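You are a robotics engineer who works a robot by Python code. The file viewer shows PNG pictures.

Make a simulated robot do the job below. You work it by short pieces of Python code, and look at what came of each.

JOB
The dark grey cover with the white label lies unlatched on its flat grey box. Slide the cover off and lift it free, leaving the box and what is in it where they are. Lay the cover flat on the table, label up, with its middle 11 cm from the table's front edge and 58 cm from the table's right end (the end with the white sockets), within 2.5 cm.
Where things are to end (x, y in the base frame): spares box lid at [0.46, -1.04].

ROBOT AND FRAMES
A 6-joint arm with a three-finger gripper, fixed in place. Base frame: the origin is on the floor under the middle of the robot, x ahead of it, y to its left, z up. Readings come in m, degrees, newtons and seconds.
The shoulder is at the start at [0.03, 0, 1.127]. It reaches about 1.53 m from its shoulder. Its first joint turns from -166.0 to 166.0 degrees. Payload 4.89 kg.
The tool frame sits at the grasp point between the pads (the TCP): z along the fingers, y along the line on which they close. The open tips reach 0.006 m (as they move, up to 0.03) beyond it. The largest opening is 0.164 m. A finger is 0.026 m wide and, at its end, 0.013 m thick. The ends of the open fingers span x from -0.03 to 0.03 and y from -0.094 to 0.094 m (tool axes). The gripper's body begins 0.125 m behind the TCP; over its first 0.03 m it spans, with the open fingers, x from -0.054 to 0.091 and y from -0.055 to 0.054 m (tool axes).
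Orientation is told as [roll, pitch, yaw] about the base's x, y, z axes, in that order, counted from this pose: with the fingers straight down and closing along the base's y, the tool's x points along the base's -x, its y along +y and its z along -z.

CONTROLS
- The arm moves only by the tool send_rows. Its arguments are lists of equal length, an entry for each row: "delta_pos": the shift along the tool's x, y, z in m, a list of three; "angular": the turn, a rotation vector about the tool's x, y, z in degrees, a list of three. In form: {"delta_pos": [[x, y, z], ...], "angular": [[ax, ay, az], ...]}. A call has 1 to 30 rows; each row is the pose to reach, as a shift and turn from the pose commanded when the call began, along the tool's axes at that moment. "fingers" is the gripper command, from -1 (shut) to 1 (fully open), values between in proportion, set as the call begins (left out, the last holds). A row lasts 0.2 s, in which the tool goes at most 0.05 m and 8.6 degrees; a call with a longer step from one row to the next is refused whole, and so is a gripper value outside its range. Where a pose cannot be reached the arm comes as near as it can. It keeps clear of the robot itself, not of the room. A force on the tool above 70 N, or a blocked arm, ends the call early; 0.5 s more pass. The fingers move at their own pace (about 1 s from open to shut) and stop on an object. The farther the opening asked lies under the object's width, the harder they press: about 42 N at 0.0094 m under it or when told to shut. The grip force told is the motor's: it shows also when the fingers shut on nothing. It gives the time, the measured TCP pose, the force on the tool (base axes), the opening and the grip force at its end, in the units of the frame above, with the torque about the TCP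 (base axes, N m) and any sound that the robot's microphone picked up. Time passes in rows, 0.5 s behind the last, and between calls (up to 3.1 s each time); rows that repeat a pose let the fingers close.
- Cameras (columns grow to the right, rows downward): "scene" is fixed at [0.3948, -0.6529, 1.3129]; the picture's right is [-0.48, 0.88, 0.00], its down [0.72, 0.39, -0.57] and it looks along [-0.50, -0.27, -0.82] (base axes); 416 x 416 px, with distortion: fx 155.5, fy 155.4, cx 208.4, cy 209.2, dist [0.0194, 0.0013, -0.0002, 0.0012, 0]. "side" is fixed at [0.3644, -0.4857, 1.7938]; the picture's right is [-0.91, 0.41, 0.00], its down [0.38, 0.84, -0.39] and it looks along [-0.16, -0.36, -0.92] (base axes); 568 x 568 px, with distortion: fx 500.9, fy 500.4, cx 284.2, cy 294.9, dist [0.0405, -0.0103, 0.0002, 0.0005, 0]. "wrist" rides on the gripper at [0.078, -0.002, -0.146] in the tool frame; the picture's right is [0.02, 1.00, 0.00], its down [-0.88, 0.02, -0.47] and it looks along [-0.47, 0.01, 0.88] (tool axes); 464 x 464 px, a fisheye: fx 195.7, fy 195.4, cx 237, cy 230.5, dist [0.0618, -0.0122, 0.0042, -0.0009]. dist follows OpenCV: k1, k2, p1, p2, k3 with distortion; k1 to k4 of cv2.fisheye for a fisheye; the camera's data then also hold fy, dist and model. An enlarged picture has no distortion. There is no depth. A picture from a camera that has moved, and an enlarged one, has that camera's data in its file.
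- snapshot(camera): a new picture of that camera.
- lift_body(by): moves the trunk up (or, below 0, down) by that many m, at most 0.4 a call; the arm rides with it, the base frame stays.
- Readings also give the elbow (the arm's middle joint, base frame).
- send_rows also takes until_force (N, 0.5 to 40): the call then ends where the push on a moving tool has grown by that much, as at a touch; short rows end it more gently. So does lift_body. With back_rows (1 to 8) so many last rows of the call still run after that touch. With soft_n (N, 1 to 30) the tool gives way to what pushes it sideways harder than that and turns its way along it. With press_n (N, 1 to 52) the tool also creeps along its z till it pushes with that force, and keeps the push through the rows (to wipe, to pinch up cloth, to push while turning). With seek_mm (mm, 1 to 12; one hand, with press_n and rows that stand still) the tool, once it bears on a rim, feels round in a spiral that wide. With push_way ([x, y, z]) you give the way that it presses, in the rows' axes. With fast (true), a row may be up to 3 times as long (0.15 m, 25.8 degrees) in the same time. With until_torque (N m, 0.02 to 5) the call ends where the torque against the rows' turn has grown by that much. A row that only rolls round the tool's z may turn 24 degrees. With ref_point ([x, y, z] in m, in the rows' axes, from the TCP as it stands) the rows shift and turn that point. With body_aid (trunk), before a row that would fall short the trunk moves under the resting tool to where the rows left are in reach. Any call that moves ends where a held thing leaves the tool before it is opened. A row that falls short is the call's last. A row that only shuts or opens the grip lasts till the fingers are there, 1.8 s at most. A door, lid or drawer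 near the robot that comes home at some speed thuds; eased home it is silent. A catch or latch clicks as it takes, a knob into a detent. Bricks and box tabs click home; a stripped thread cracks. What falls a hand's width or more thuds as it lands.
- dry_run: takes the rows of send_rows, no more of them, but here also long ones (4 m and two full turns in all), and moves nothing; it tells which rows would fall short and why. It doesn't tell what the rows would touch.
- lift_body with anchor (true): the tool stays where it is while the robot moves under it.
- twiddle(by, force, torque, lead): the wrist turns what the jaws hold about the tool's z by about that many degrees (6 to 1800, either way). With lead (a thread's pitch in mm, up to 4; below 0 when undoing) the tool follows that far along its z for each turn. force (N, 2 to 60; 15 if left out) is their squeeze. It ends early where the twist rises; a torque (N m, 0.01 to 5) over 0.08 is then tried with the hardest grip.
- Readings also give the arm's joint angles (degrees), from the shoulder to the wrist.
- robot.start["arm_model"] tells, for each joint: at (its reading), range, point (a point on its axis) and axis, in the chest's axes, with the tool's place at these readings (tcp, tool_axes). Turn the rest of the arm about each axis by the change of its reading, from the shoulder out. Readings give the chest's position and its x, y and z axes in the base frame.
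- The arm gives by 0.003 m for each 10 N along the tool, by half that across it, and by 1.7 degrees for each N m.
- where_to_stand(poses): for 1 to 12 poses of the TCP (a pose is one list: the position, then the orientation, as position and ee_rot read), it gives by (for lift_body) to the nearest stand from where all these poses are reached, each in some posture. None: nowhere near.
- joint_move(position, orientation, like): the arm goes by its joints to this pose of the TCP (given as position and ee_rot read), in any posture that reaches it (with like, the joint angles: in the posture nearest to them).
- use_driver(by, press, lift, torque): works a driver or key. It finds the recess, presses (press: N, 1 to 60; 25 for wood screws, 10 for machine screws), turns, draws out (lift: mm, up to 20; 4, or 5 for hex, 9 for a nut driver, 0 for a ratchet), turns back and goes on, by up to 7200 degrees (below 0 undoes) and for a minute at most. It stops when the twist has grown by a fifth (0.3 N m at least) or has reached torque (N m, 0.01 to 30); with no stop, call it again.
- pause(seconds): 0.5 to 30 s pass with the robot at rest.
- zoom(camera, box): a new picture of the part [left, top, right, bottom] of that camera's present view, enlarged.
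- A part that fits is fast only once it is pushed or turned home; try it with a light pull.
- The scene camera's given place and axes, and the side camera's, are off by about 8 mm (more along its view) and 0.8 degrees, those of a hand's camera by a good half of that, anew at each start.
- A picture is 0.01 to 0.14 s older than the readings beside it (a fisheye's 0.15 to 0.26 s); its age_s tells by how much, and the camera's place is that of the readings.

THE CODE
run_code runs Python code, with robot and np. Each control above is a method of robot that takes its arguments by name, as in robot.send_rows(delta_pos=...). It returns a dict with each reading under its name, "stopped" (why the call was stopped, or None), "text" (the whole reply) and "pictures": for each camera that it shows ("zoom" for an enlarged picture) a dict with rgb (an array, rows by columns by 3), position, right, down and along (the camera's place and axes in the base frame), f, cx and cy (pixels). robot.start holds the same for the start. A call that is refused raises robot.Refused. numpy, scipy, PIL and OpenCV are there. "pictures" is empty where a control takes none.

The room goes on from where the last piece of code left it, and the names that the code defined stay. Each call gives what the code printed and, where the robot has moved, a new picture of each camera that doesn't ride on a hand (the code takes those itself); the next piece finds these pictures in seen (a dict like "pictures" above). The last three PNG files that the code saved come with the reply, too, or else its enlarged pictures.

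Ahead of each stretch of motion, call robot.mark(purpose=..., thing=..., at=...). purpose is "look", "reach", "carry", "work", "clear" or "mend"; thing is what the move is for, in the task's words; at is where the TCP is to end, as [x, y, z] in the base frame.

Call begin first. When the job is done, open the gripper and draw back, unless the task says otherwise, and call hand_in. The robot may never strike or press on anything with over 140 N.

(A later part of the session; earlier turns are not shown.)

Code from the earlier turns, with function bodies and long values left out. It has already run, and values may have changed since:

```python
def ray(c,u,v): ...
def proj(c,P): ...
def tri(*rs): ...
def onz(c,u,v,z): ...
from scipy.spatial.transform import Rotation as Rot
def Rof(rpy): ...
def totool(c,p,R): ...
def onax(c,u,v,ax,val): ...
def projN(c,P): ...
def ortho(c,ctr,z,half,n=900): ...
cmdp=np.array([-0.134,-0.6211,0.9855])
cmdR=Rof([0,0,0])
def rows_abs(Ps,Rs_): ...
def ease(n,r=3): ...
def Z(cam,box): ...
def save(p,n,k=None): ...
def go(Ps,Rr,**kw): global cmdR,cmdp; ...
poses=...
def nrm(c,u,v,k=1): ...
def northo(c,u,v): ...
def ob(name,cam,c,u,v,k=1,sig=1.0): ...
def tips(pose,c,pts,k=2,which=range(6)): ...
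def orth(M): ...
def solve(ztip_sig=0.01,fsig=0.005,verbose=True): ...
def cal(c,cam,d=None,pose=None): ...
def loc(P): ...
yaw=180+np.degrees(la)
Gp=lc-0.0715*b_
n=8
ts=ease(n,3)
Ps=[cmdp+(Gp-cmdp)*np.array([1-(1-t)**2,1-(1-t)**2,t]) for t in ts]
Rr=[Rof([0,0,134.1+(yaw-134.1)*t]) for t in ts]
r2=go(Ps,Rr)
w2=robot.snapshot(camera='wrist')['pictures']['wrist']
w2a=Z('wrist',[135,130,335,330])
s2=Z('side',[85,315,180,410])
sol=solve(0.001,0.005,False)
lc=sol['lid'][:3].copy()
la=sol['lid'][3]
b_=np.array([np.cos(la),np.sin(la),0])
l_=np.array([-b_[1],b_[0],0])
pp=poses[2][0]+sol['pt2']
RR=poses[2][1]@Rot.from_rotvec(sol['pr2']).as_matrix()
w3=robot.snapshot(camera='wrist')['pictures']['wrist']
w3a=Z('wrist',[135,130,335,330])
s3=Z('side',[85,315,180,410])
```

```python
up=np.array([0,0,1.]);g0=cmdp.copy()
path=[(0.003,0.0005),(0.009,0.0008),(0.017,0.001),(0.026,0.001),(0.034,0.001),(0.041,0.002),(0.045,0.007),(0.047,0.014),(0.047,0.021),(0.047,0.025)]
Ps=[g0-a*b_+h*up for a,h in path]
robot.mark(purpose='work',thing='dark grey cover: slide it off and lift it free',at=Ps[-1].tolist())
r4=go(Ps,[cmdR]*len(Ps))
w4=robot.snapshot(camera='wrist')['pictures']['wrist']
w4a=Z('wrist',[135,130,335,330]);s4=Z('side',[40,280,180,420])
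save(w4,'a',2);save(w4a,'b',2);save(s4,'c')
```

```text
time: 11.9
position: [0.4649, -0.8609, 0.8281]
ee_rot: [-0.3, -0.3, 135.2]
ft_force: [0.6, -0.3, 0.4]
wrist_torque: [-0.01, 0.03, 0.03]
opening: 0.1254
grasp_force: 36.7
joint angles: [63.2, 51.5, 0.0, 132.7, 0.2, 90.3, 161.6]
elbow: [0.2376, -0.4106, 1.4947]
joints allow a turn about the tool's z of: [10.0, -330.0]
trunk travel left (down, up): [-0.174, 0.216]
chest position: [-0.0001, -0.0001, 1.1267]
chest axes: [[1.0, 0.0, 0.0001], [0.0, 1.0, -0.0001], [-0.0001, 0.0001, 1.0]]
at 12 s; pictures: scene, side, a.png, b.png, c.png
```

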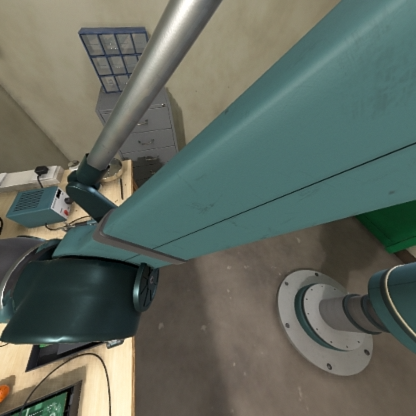

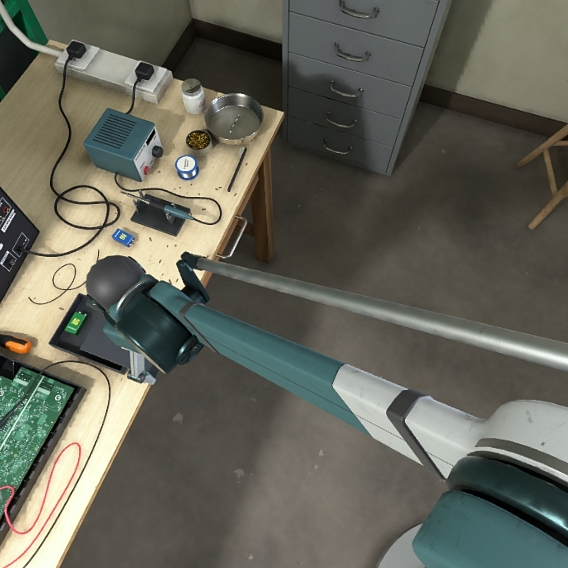

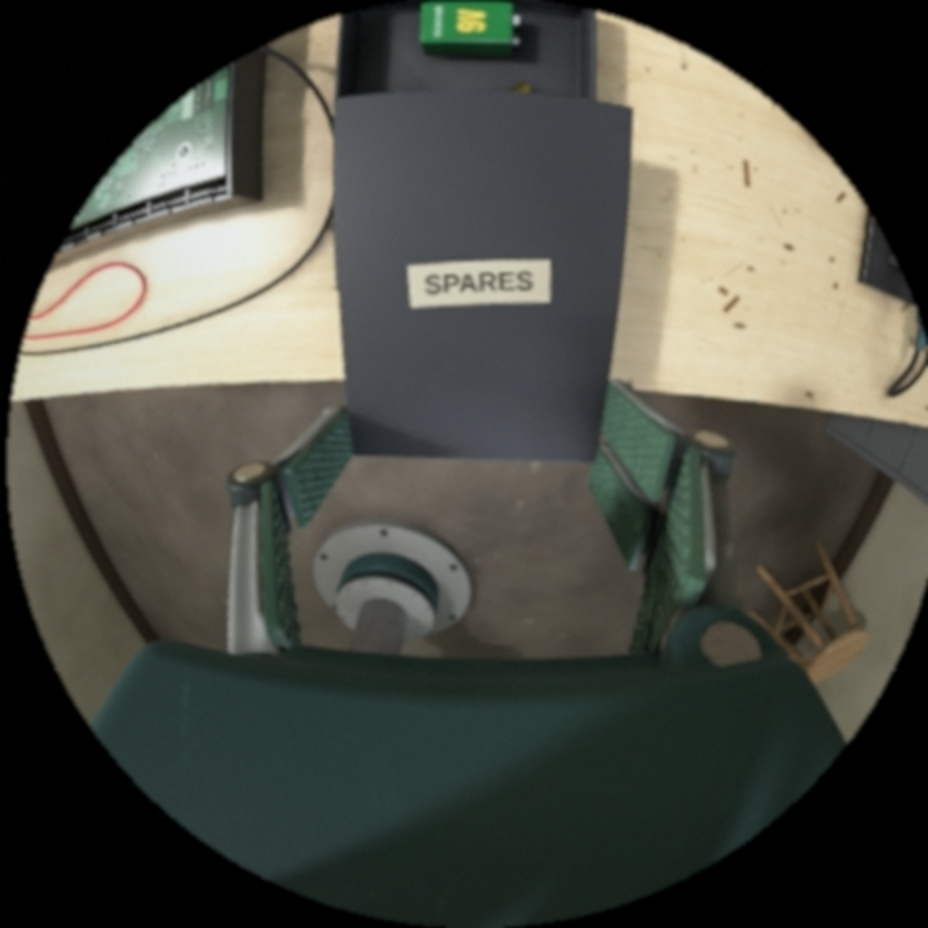

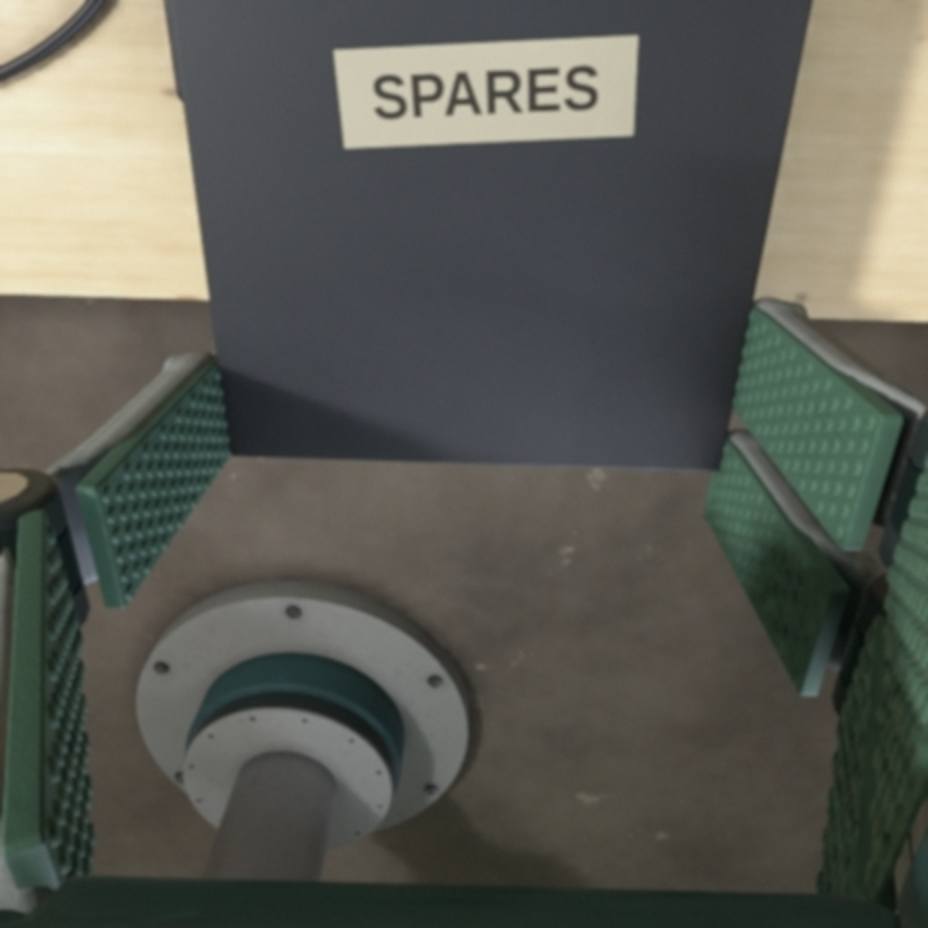

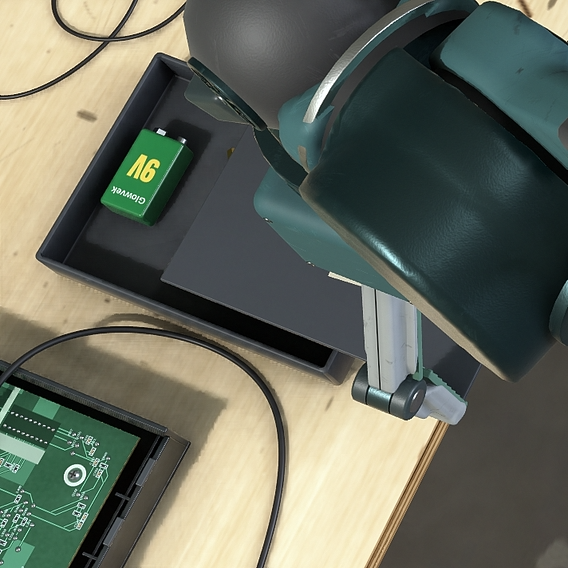

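```python
Tp=g0-0.129*l_+0.001*b_;Tp[2]=0.790
Rg=cmdR.copy();Rt=Rot.from_rotvec(np.radians(0.8)*l_).as_matrix()@Rg
n=14;t=np.arange(1,n+1)/n
sm=lambda x:(lambda y:y*y*(3-2*y))(np.clip(x,0,1))
Ps=[cmdp+(Tp-cmdp)*np.array([sm(x/0.75),sm(x/0.75),sm((x-0.35)/0.65)]) for x in t]
Rr=[Rot.from_rotvec(np.radians(0.8)*l_*sm(x)).as_matrix()@Rg for x in t]
robot.mark(purpose='carry',thing='dark grey cover',at=[Tp[0],Tp[1],0.78])
r5=go(Ps,Rr)
w5=robot.snapshot(camera='wrist')['pictures']['wrist']
s5=Z('side',[60,205,220,365])
save(w5,'a',2);save(s5,'c')
```

```text
time: 15.2
position: [0.4095, -0.9872, 0.7896]
ee_rot: [0.2, -0.7, 135.2]
ft_force: [-0.5, 0.3, -0.7]
wrist_torque: [0.02, 0.01, 0.05]
opening: 0.1254
grasp_force: 37.1
joint angles: [68.9, 61.3, 0.0, 126.5, -0.4, 90.6, 155.9]
elbow: [0.2163, -0.4855, 1.4121]
joints allow a turn about the tool's z of: [10.0, -320.0]
trunk travel left (down, up): [-0.174, 0.216]
chest position: [0.0, -0.0003, 1.1267]
chest axes: [[1.0, 0.0, 0.0], [0.0, 1.0, 0.0001], [0.0, -0.0001, 1.0]]
at 15 s; pictures: scene, side, a.png, c.png
```

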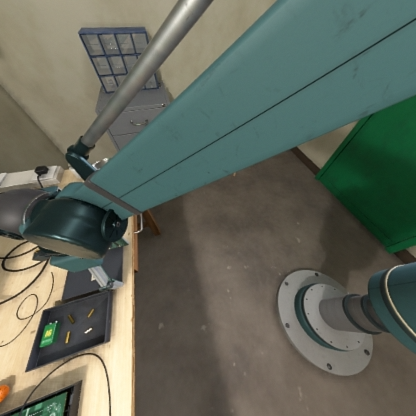

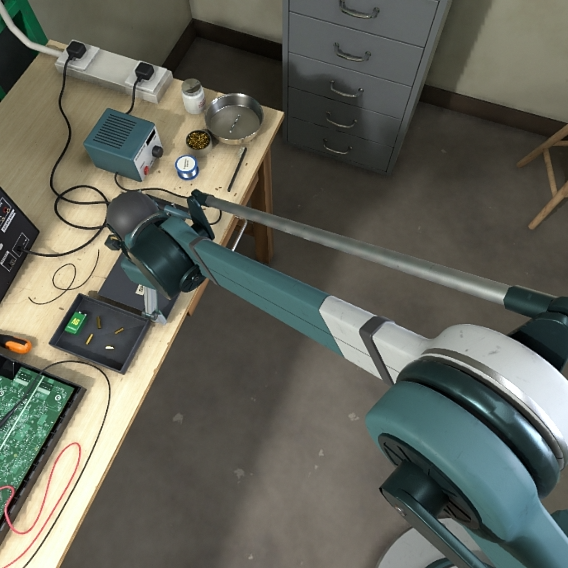

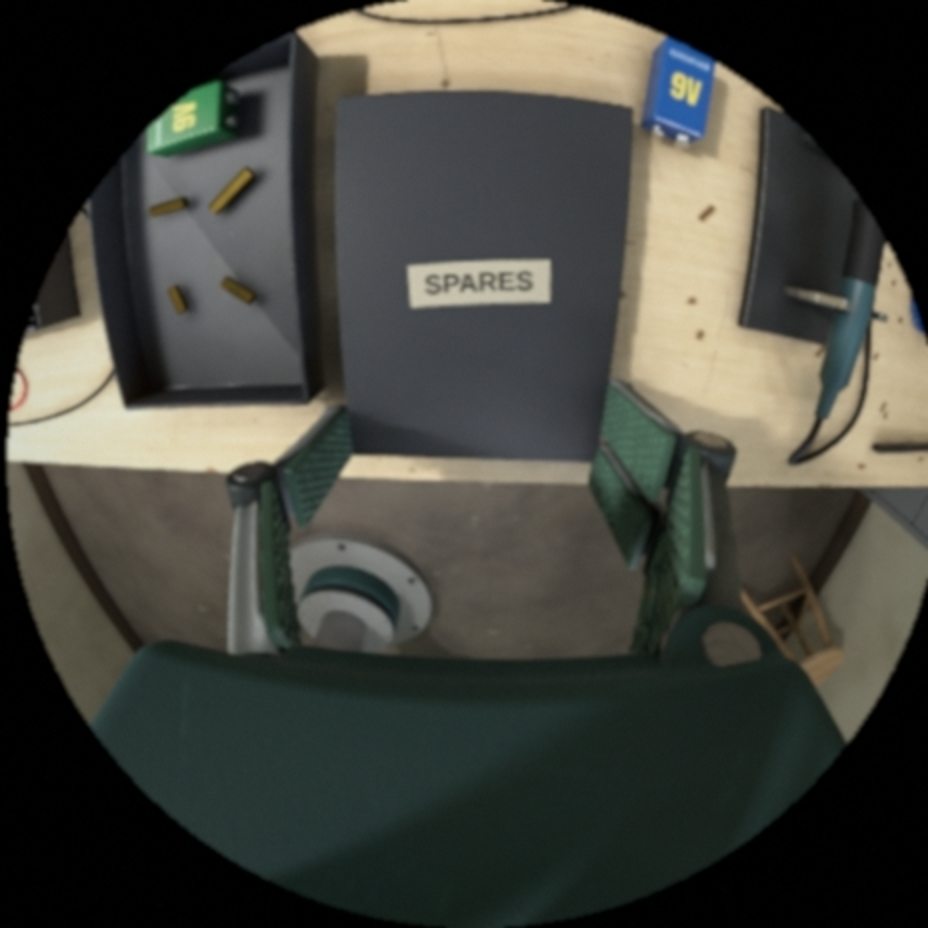

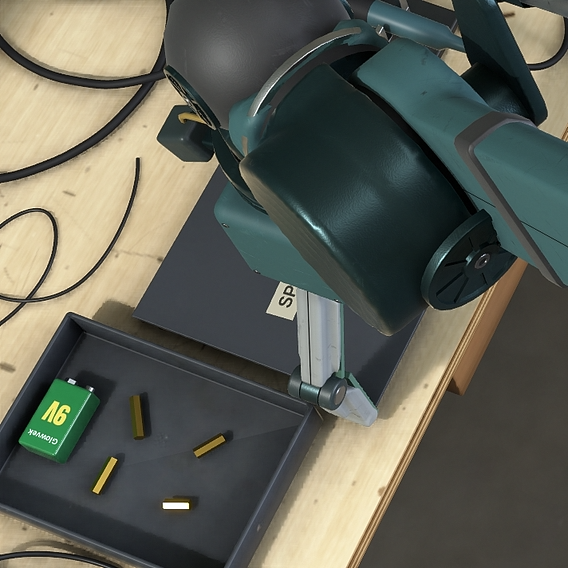

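```python
Ps=[cmdp-up*h for h in (0.003,0.0055,0.0075,0.009,0.010,0.011,0.012,0.013,0.014)]
r6=go(Ps,[cmdR]*len(Ps),until_force=3)
w6=robot.snapshot(camera='wrist')['pictures']['wrist']
c6=Z('scene',[55,235,135,315]);s6=Z('side',[90,245,185,340])
save(w6,'a',2);save(c6,'b',2);save(s6,'c')
```

```text
time: 16.9
position: [0.4088, -0.9856, 0.7801]
ee_rot: [0.1, -0.7, 135.2]
ft_force: [0.2, -1.2, -0.1]
wrist_torque: [0.02, 0.0, 0.04]
opening: 0.1254
grasp_force: 37.6
joint angles: [68.9, 61.8, 0.0, 127.0, -0.4, 90.6, 155.9]
elbow: [0.2138, -0.4877, 1.4045]
joints allow a turn about the tool's z of: [10.0, -320.0]
trunk travel left (down, up): [-0.174, 0.216]
chest position: [0.0, -0.0002, 1.1267]
chest axes: [[1.0, 0.0, 0.0], [0.0, 1.0, 0.0], [0.0, 0.0, 1.0]]
stopped in row 6: the force on the tool changed by as much as was asked; the commanded pose now lies on the row's line, as far along as the tool got
STOPPED stopped in row 6: the force on the tool changed by as much as was asked; the commanded pose now lies on the row's line, as far along as the tool got
at 17 s; pictures: scene, side, a.png, b.png, c.png
```

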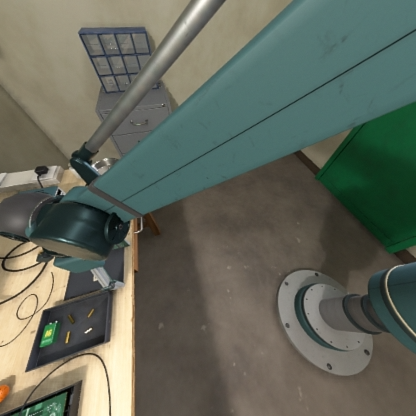

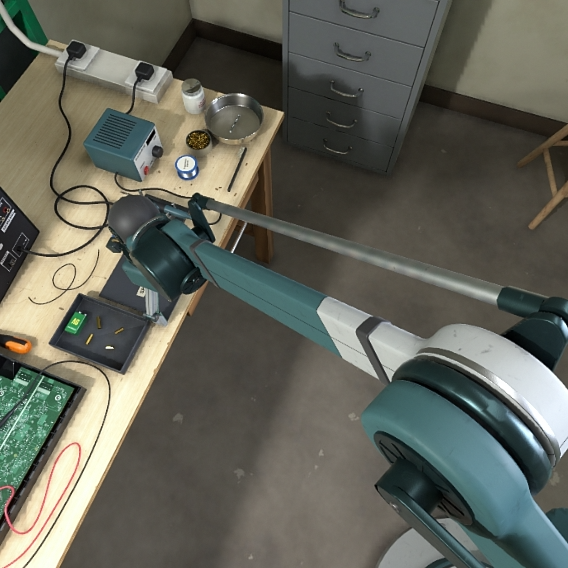

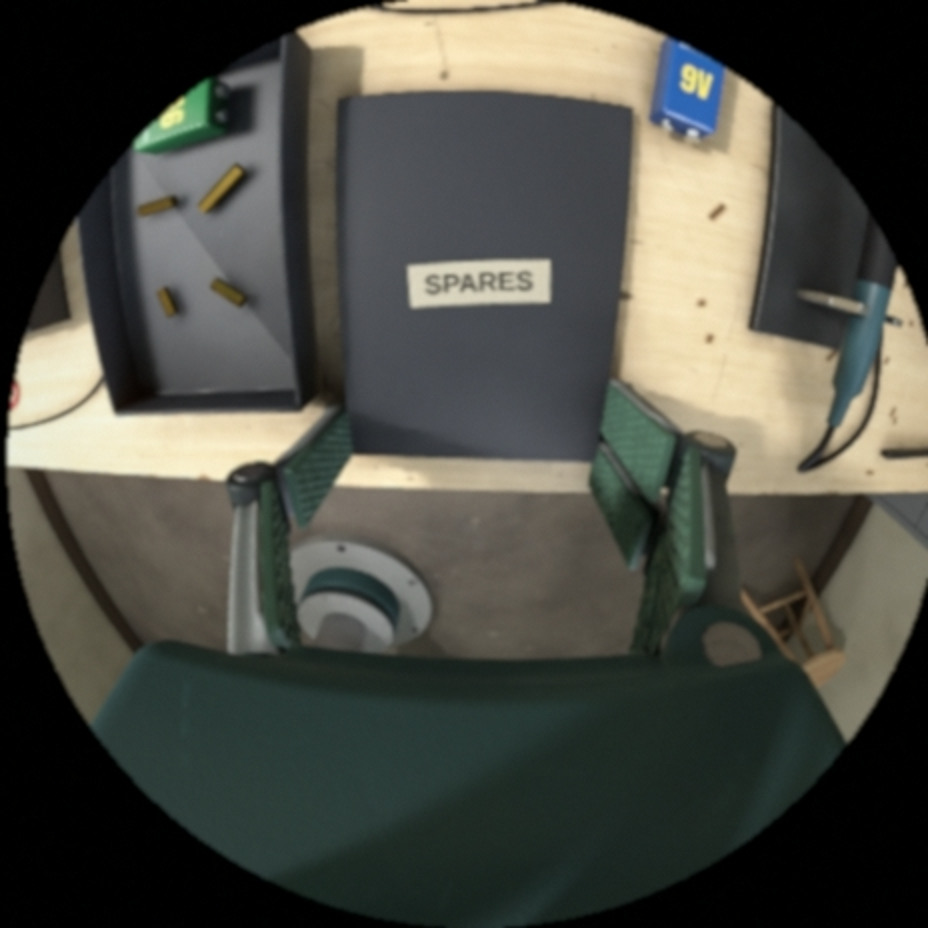

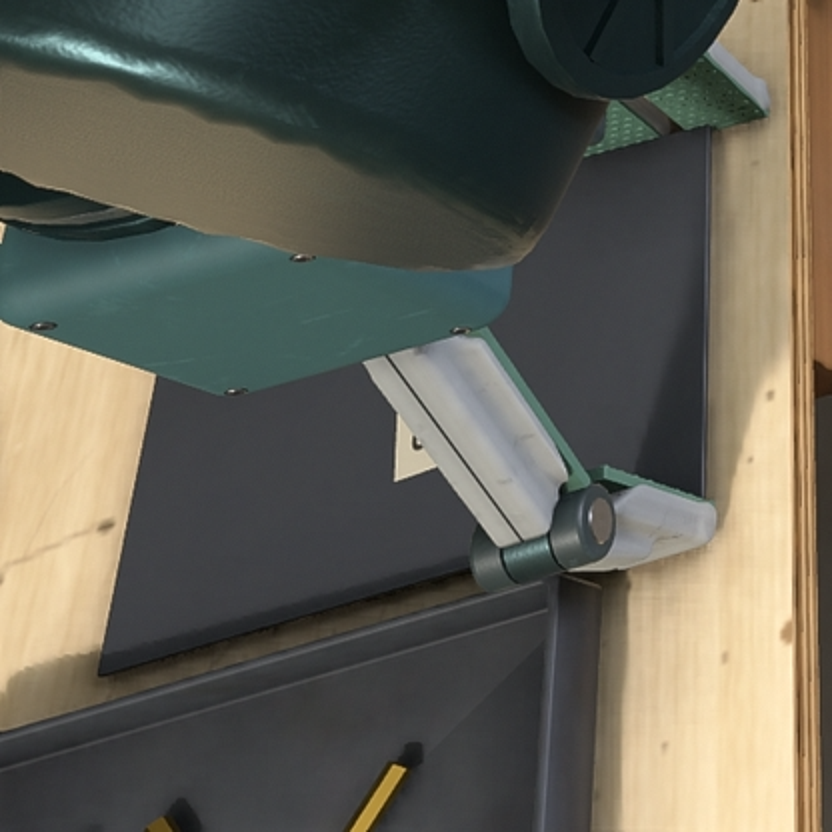

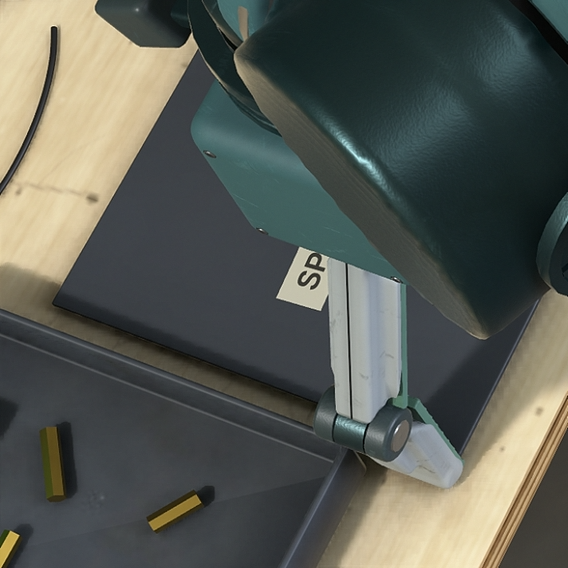

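```python
End=cmdp-0.07*b_+0.13*up
robot.mark(purpose='clear',thing='dark grey cover',at=End.tolist())
r7=go([cmdp],[cmdR],fingers=0.69)
if r7['stopped'] is None and r7['opening']>0.132:
    n=9;t=np.arange(1,n+1)/n
    Ps=[cmdp+(End-cmdp)*np.array([sm(x)**2,sm(x)**2,sm(x)]) for x in t]
    r8=go(Ps,[cmdR]*n,fingers=1)
sn8=robot.snapshot(camera='wrist');w8=sn8['pictures']['wrist']
w8a=Z('wrist',[140,10,320,190]);s8=Z('side',[30,260,190,420])
save(w8,'a',2);save(w8a,'b',2);save(s8,'c')
```

```text
time: 17.7
position: [0.4089, -0.9856, 0.7801]
ee_rot: [0.1, -0.7, 135.2]
ft_force: [0.1, -0.1, 0.5]
mean force: [-0.56, -0.1, 0.09]
wrist_torque: [0.0, 0.0, -0.01]
opening: 0.1389
grasp_force: 0.0
joint angles: [68.9, 61.8, 0.0, 127.0, -0.4, 90.6, 155.9]
elbow: [0.2138, -0.4877, 1.4045]
joints allow a turn about the tool's z of: [10.0, -320.0]
trunk travel left (down, up): [-0.174, 0.216]
chest position: [0.0, -0.0002, 1.1267]
chest axes: [[1.0, 0.0, 0.0], [0.0, 1.0, 0.0], [0.0, 0.0, 1.0]]
time: 20.0
position: [0.3598, -0.9387, 0.9115]
ee_rot: [0.1, -0.6, 135.2]
ft_force: [0.9, 0.2, -0.2]
wrist_torque: [0.03, 0.0, 0.02]
opening: 0.1634
grasp_force: 0.1
joint angles: [70.5, 48.7, 0.0, 124.5, -0.4, 90.5, 154.2]
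elbow: [0.178, -0.4216, 1.5151]
joints allow a turn about the tool's z of: [10.0, -320.0]
trunk travel left (down, up): [-0.174, 0.216]
chest position: [0.0001, -0.0003, 1.1267]
chest axes: [[1.0, 0.0, -0.0001], [0.0, 1.0, 0.0001], [0.0001, -0.0001, 1.0]]
at 20 s; pictures: scene, side, a.png, b.png, c.png
```

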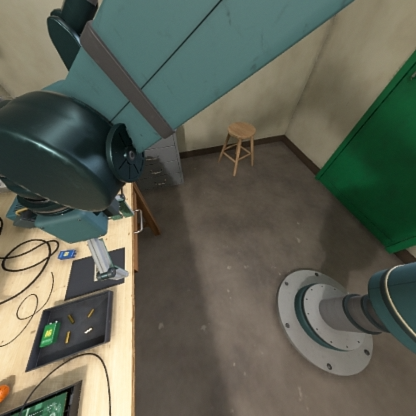

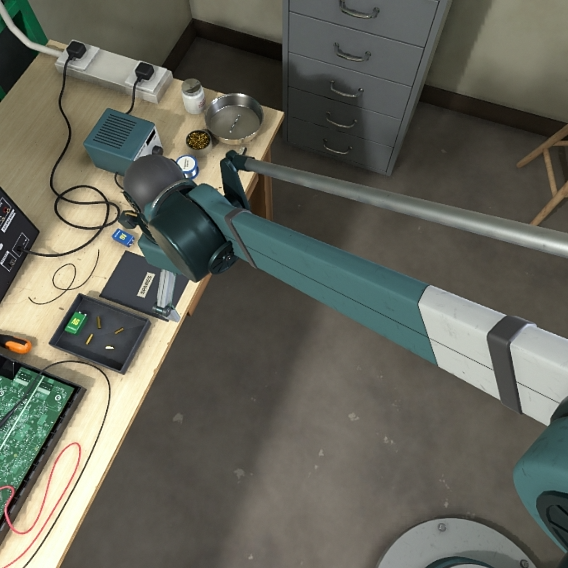

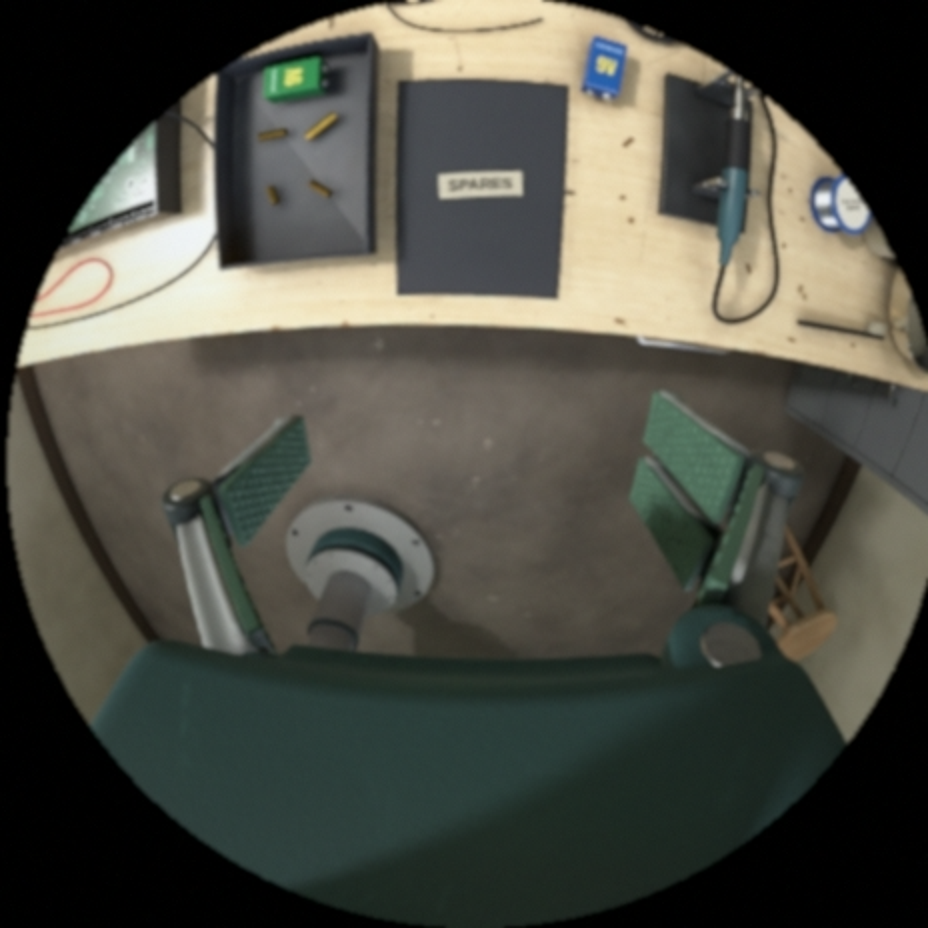

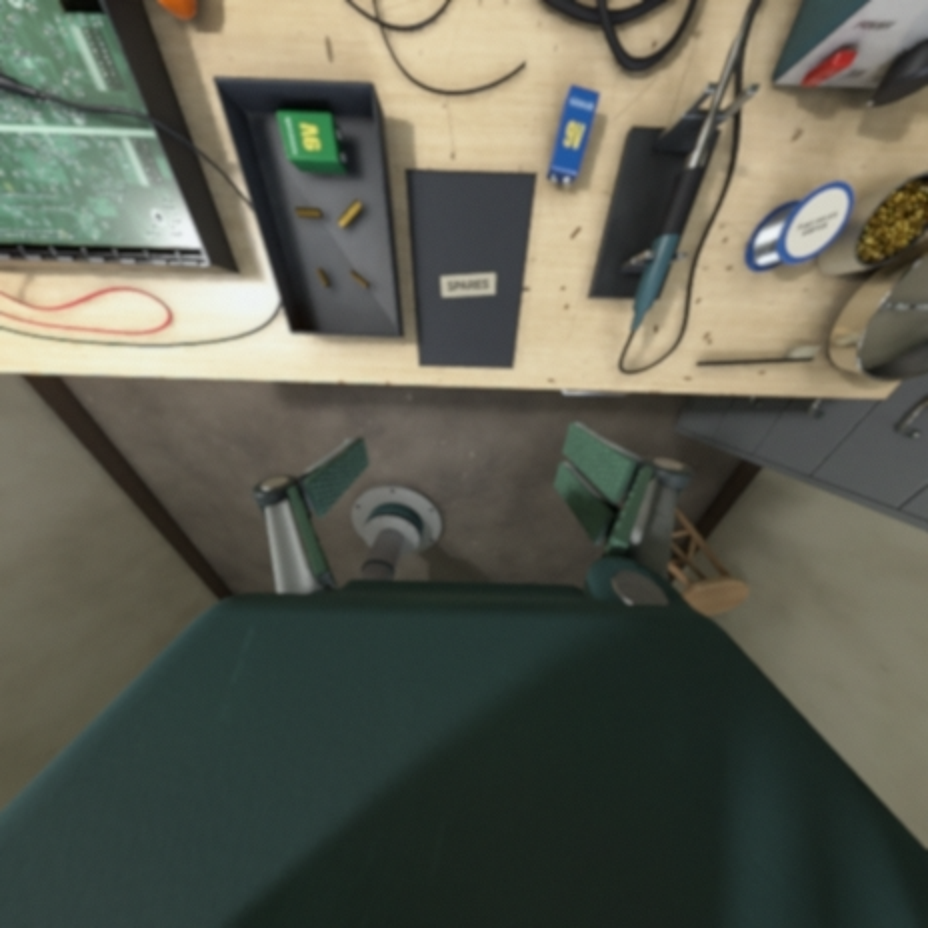

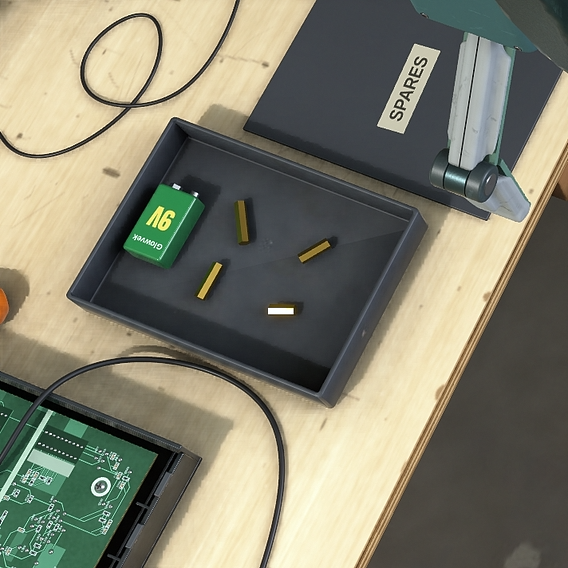

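```python
ps=(np.array(r8['position']),Rof(r8['ee_rot']))
W8=cal(w8,0,pose=ps);W8a=cal(w8a,0,pose=ps)
cn=np.array([onz(W8,u/2,v/2,0.763) for u,v in[(398,83),(568,86),(557,297),(397,294)]]);m=cn.mean(0)
tc=onz(W8a,886/2,400/2,0.76);ee=onz(W8a,10/2,374/2,0.76);e=(ee-tc)/np.linalg.norm(ee-tc)
print('middle',m,'from right end',(m-tc)@e,'from front edge',abs(np.cross(e,m-tc)[2]),'corner',tc,sol['Tc'])
```

```text
middle [ 0.4594 -1.0367  0.763 ] from right end 0.5835201560541097 from front edge 0.10942031968493204 corner [-0.0304 -1.3723  0.76  ] [-0.0262 -1.3709]
at 20 s; pictures: none, as the robot has not moved
```

Request:
hand_in()

```text
Handed in.
```

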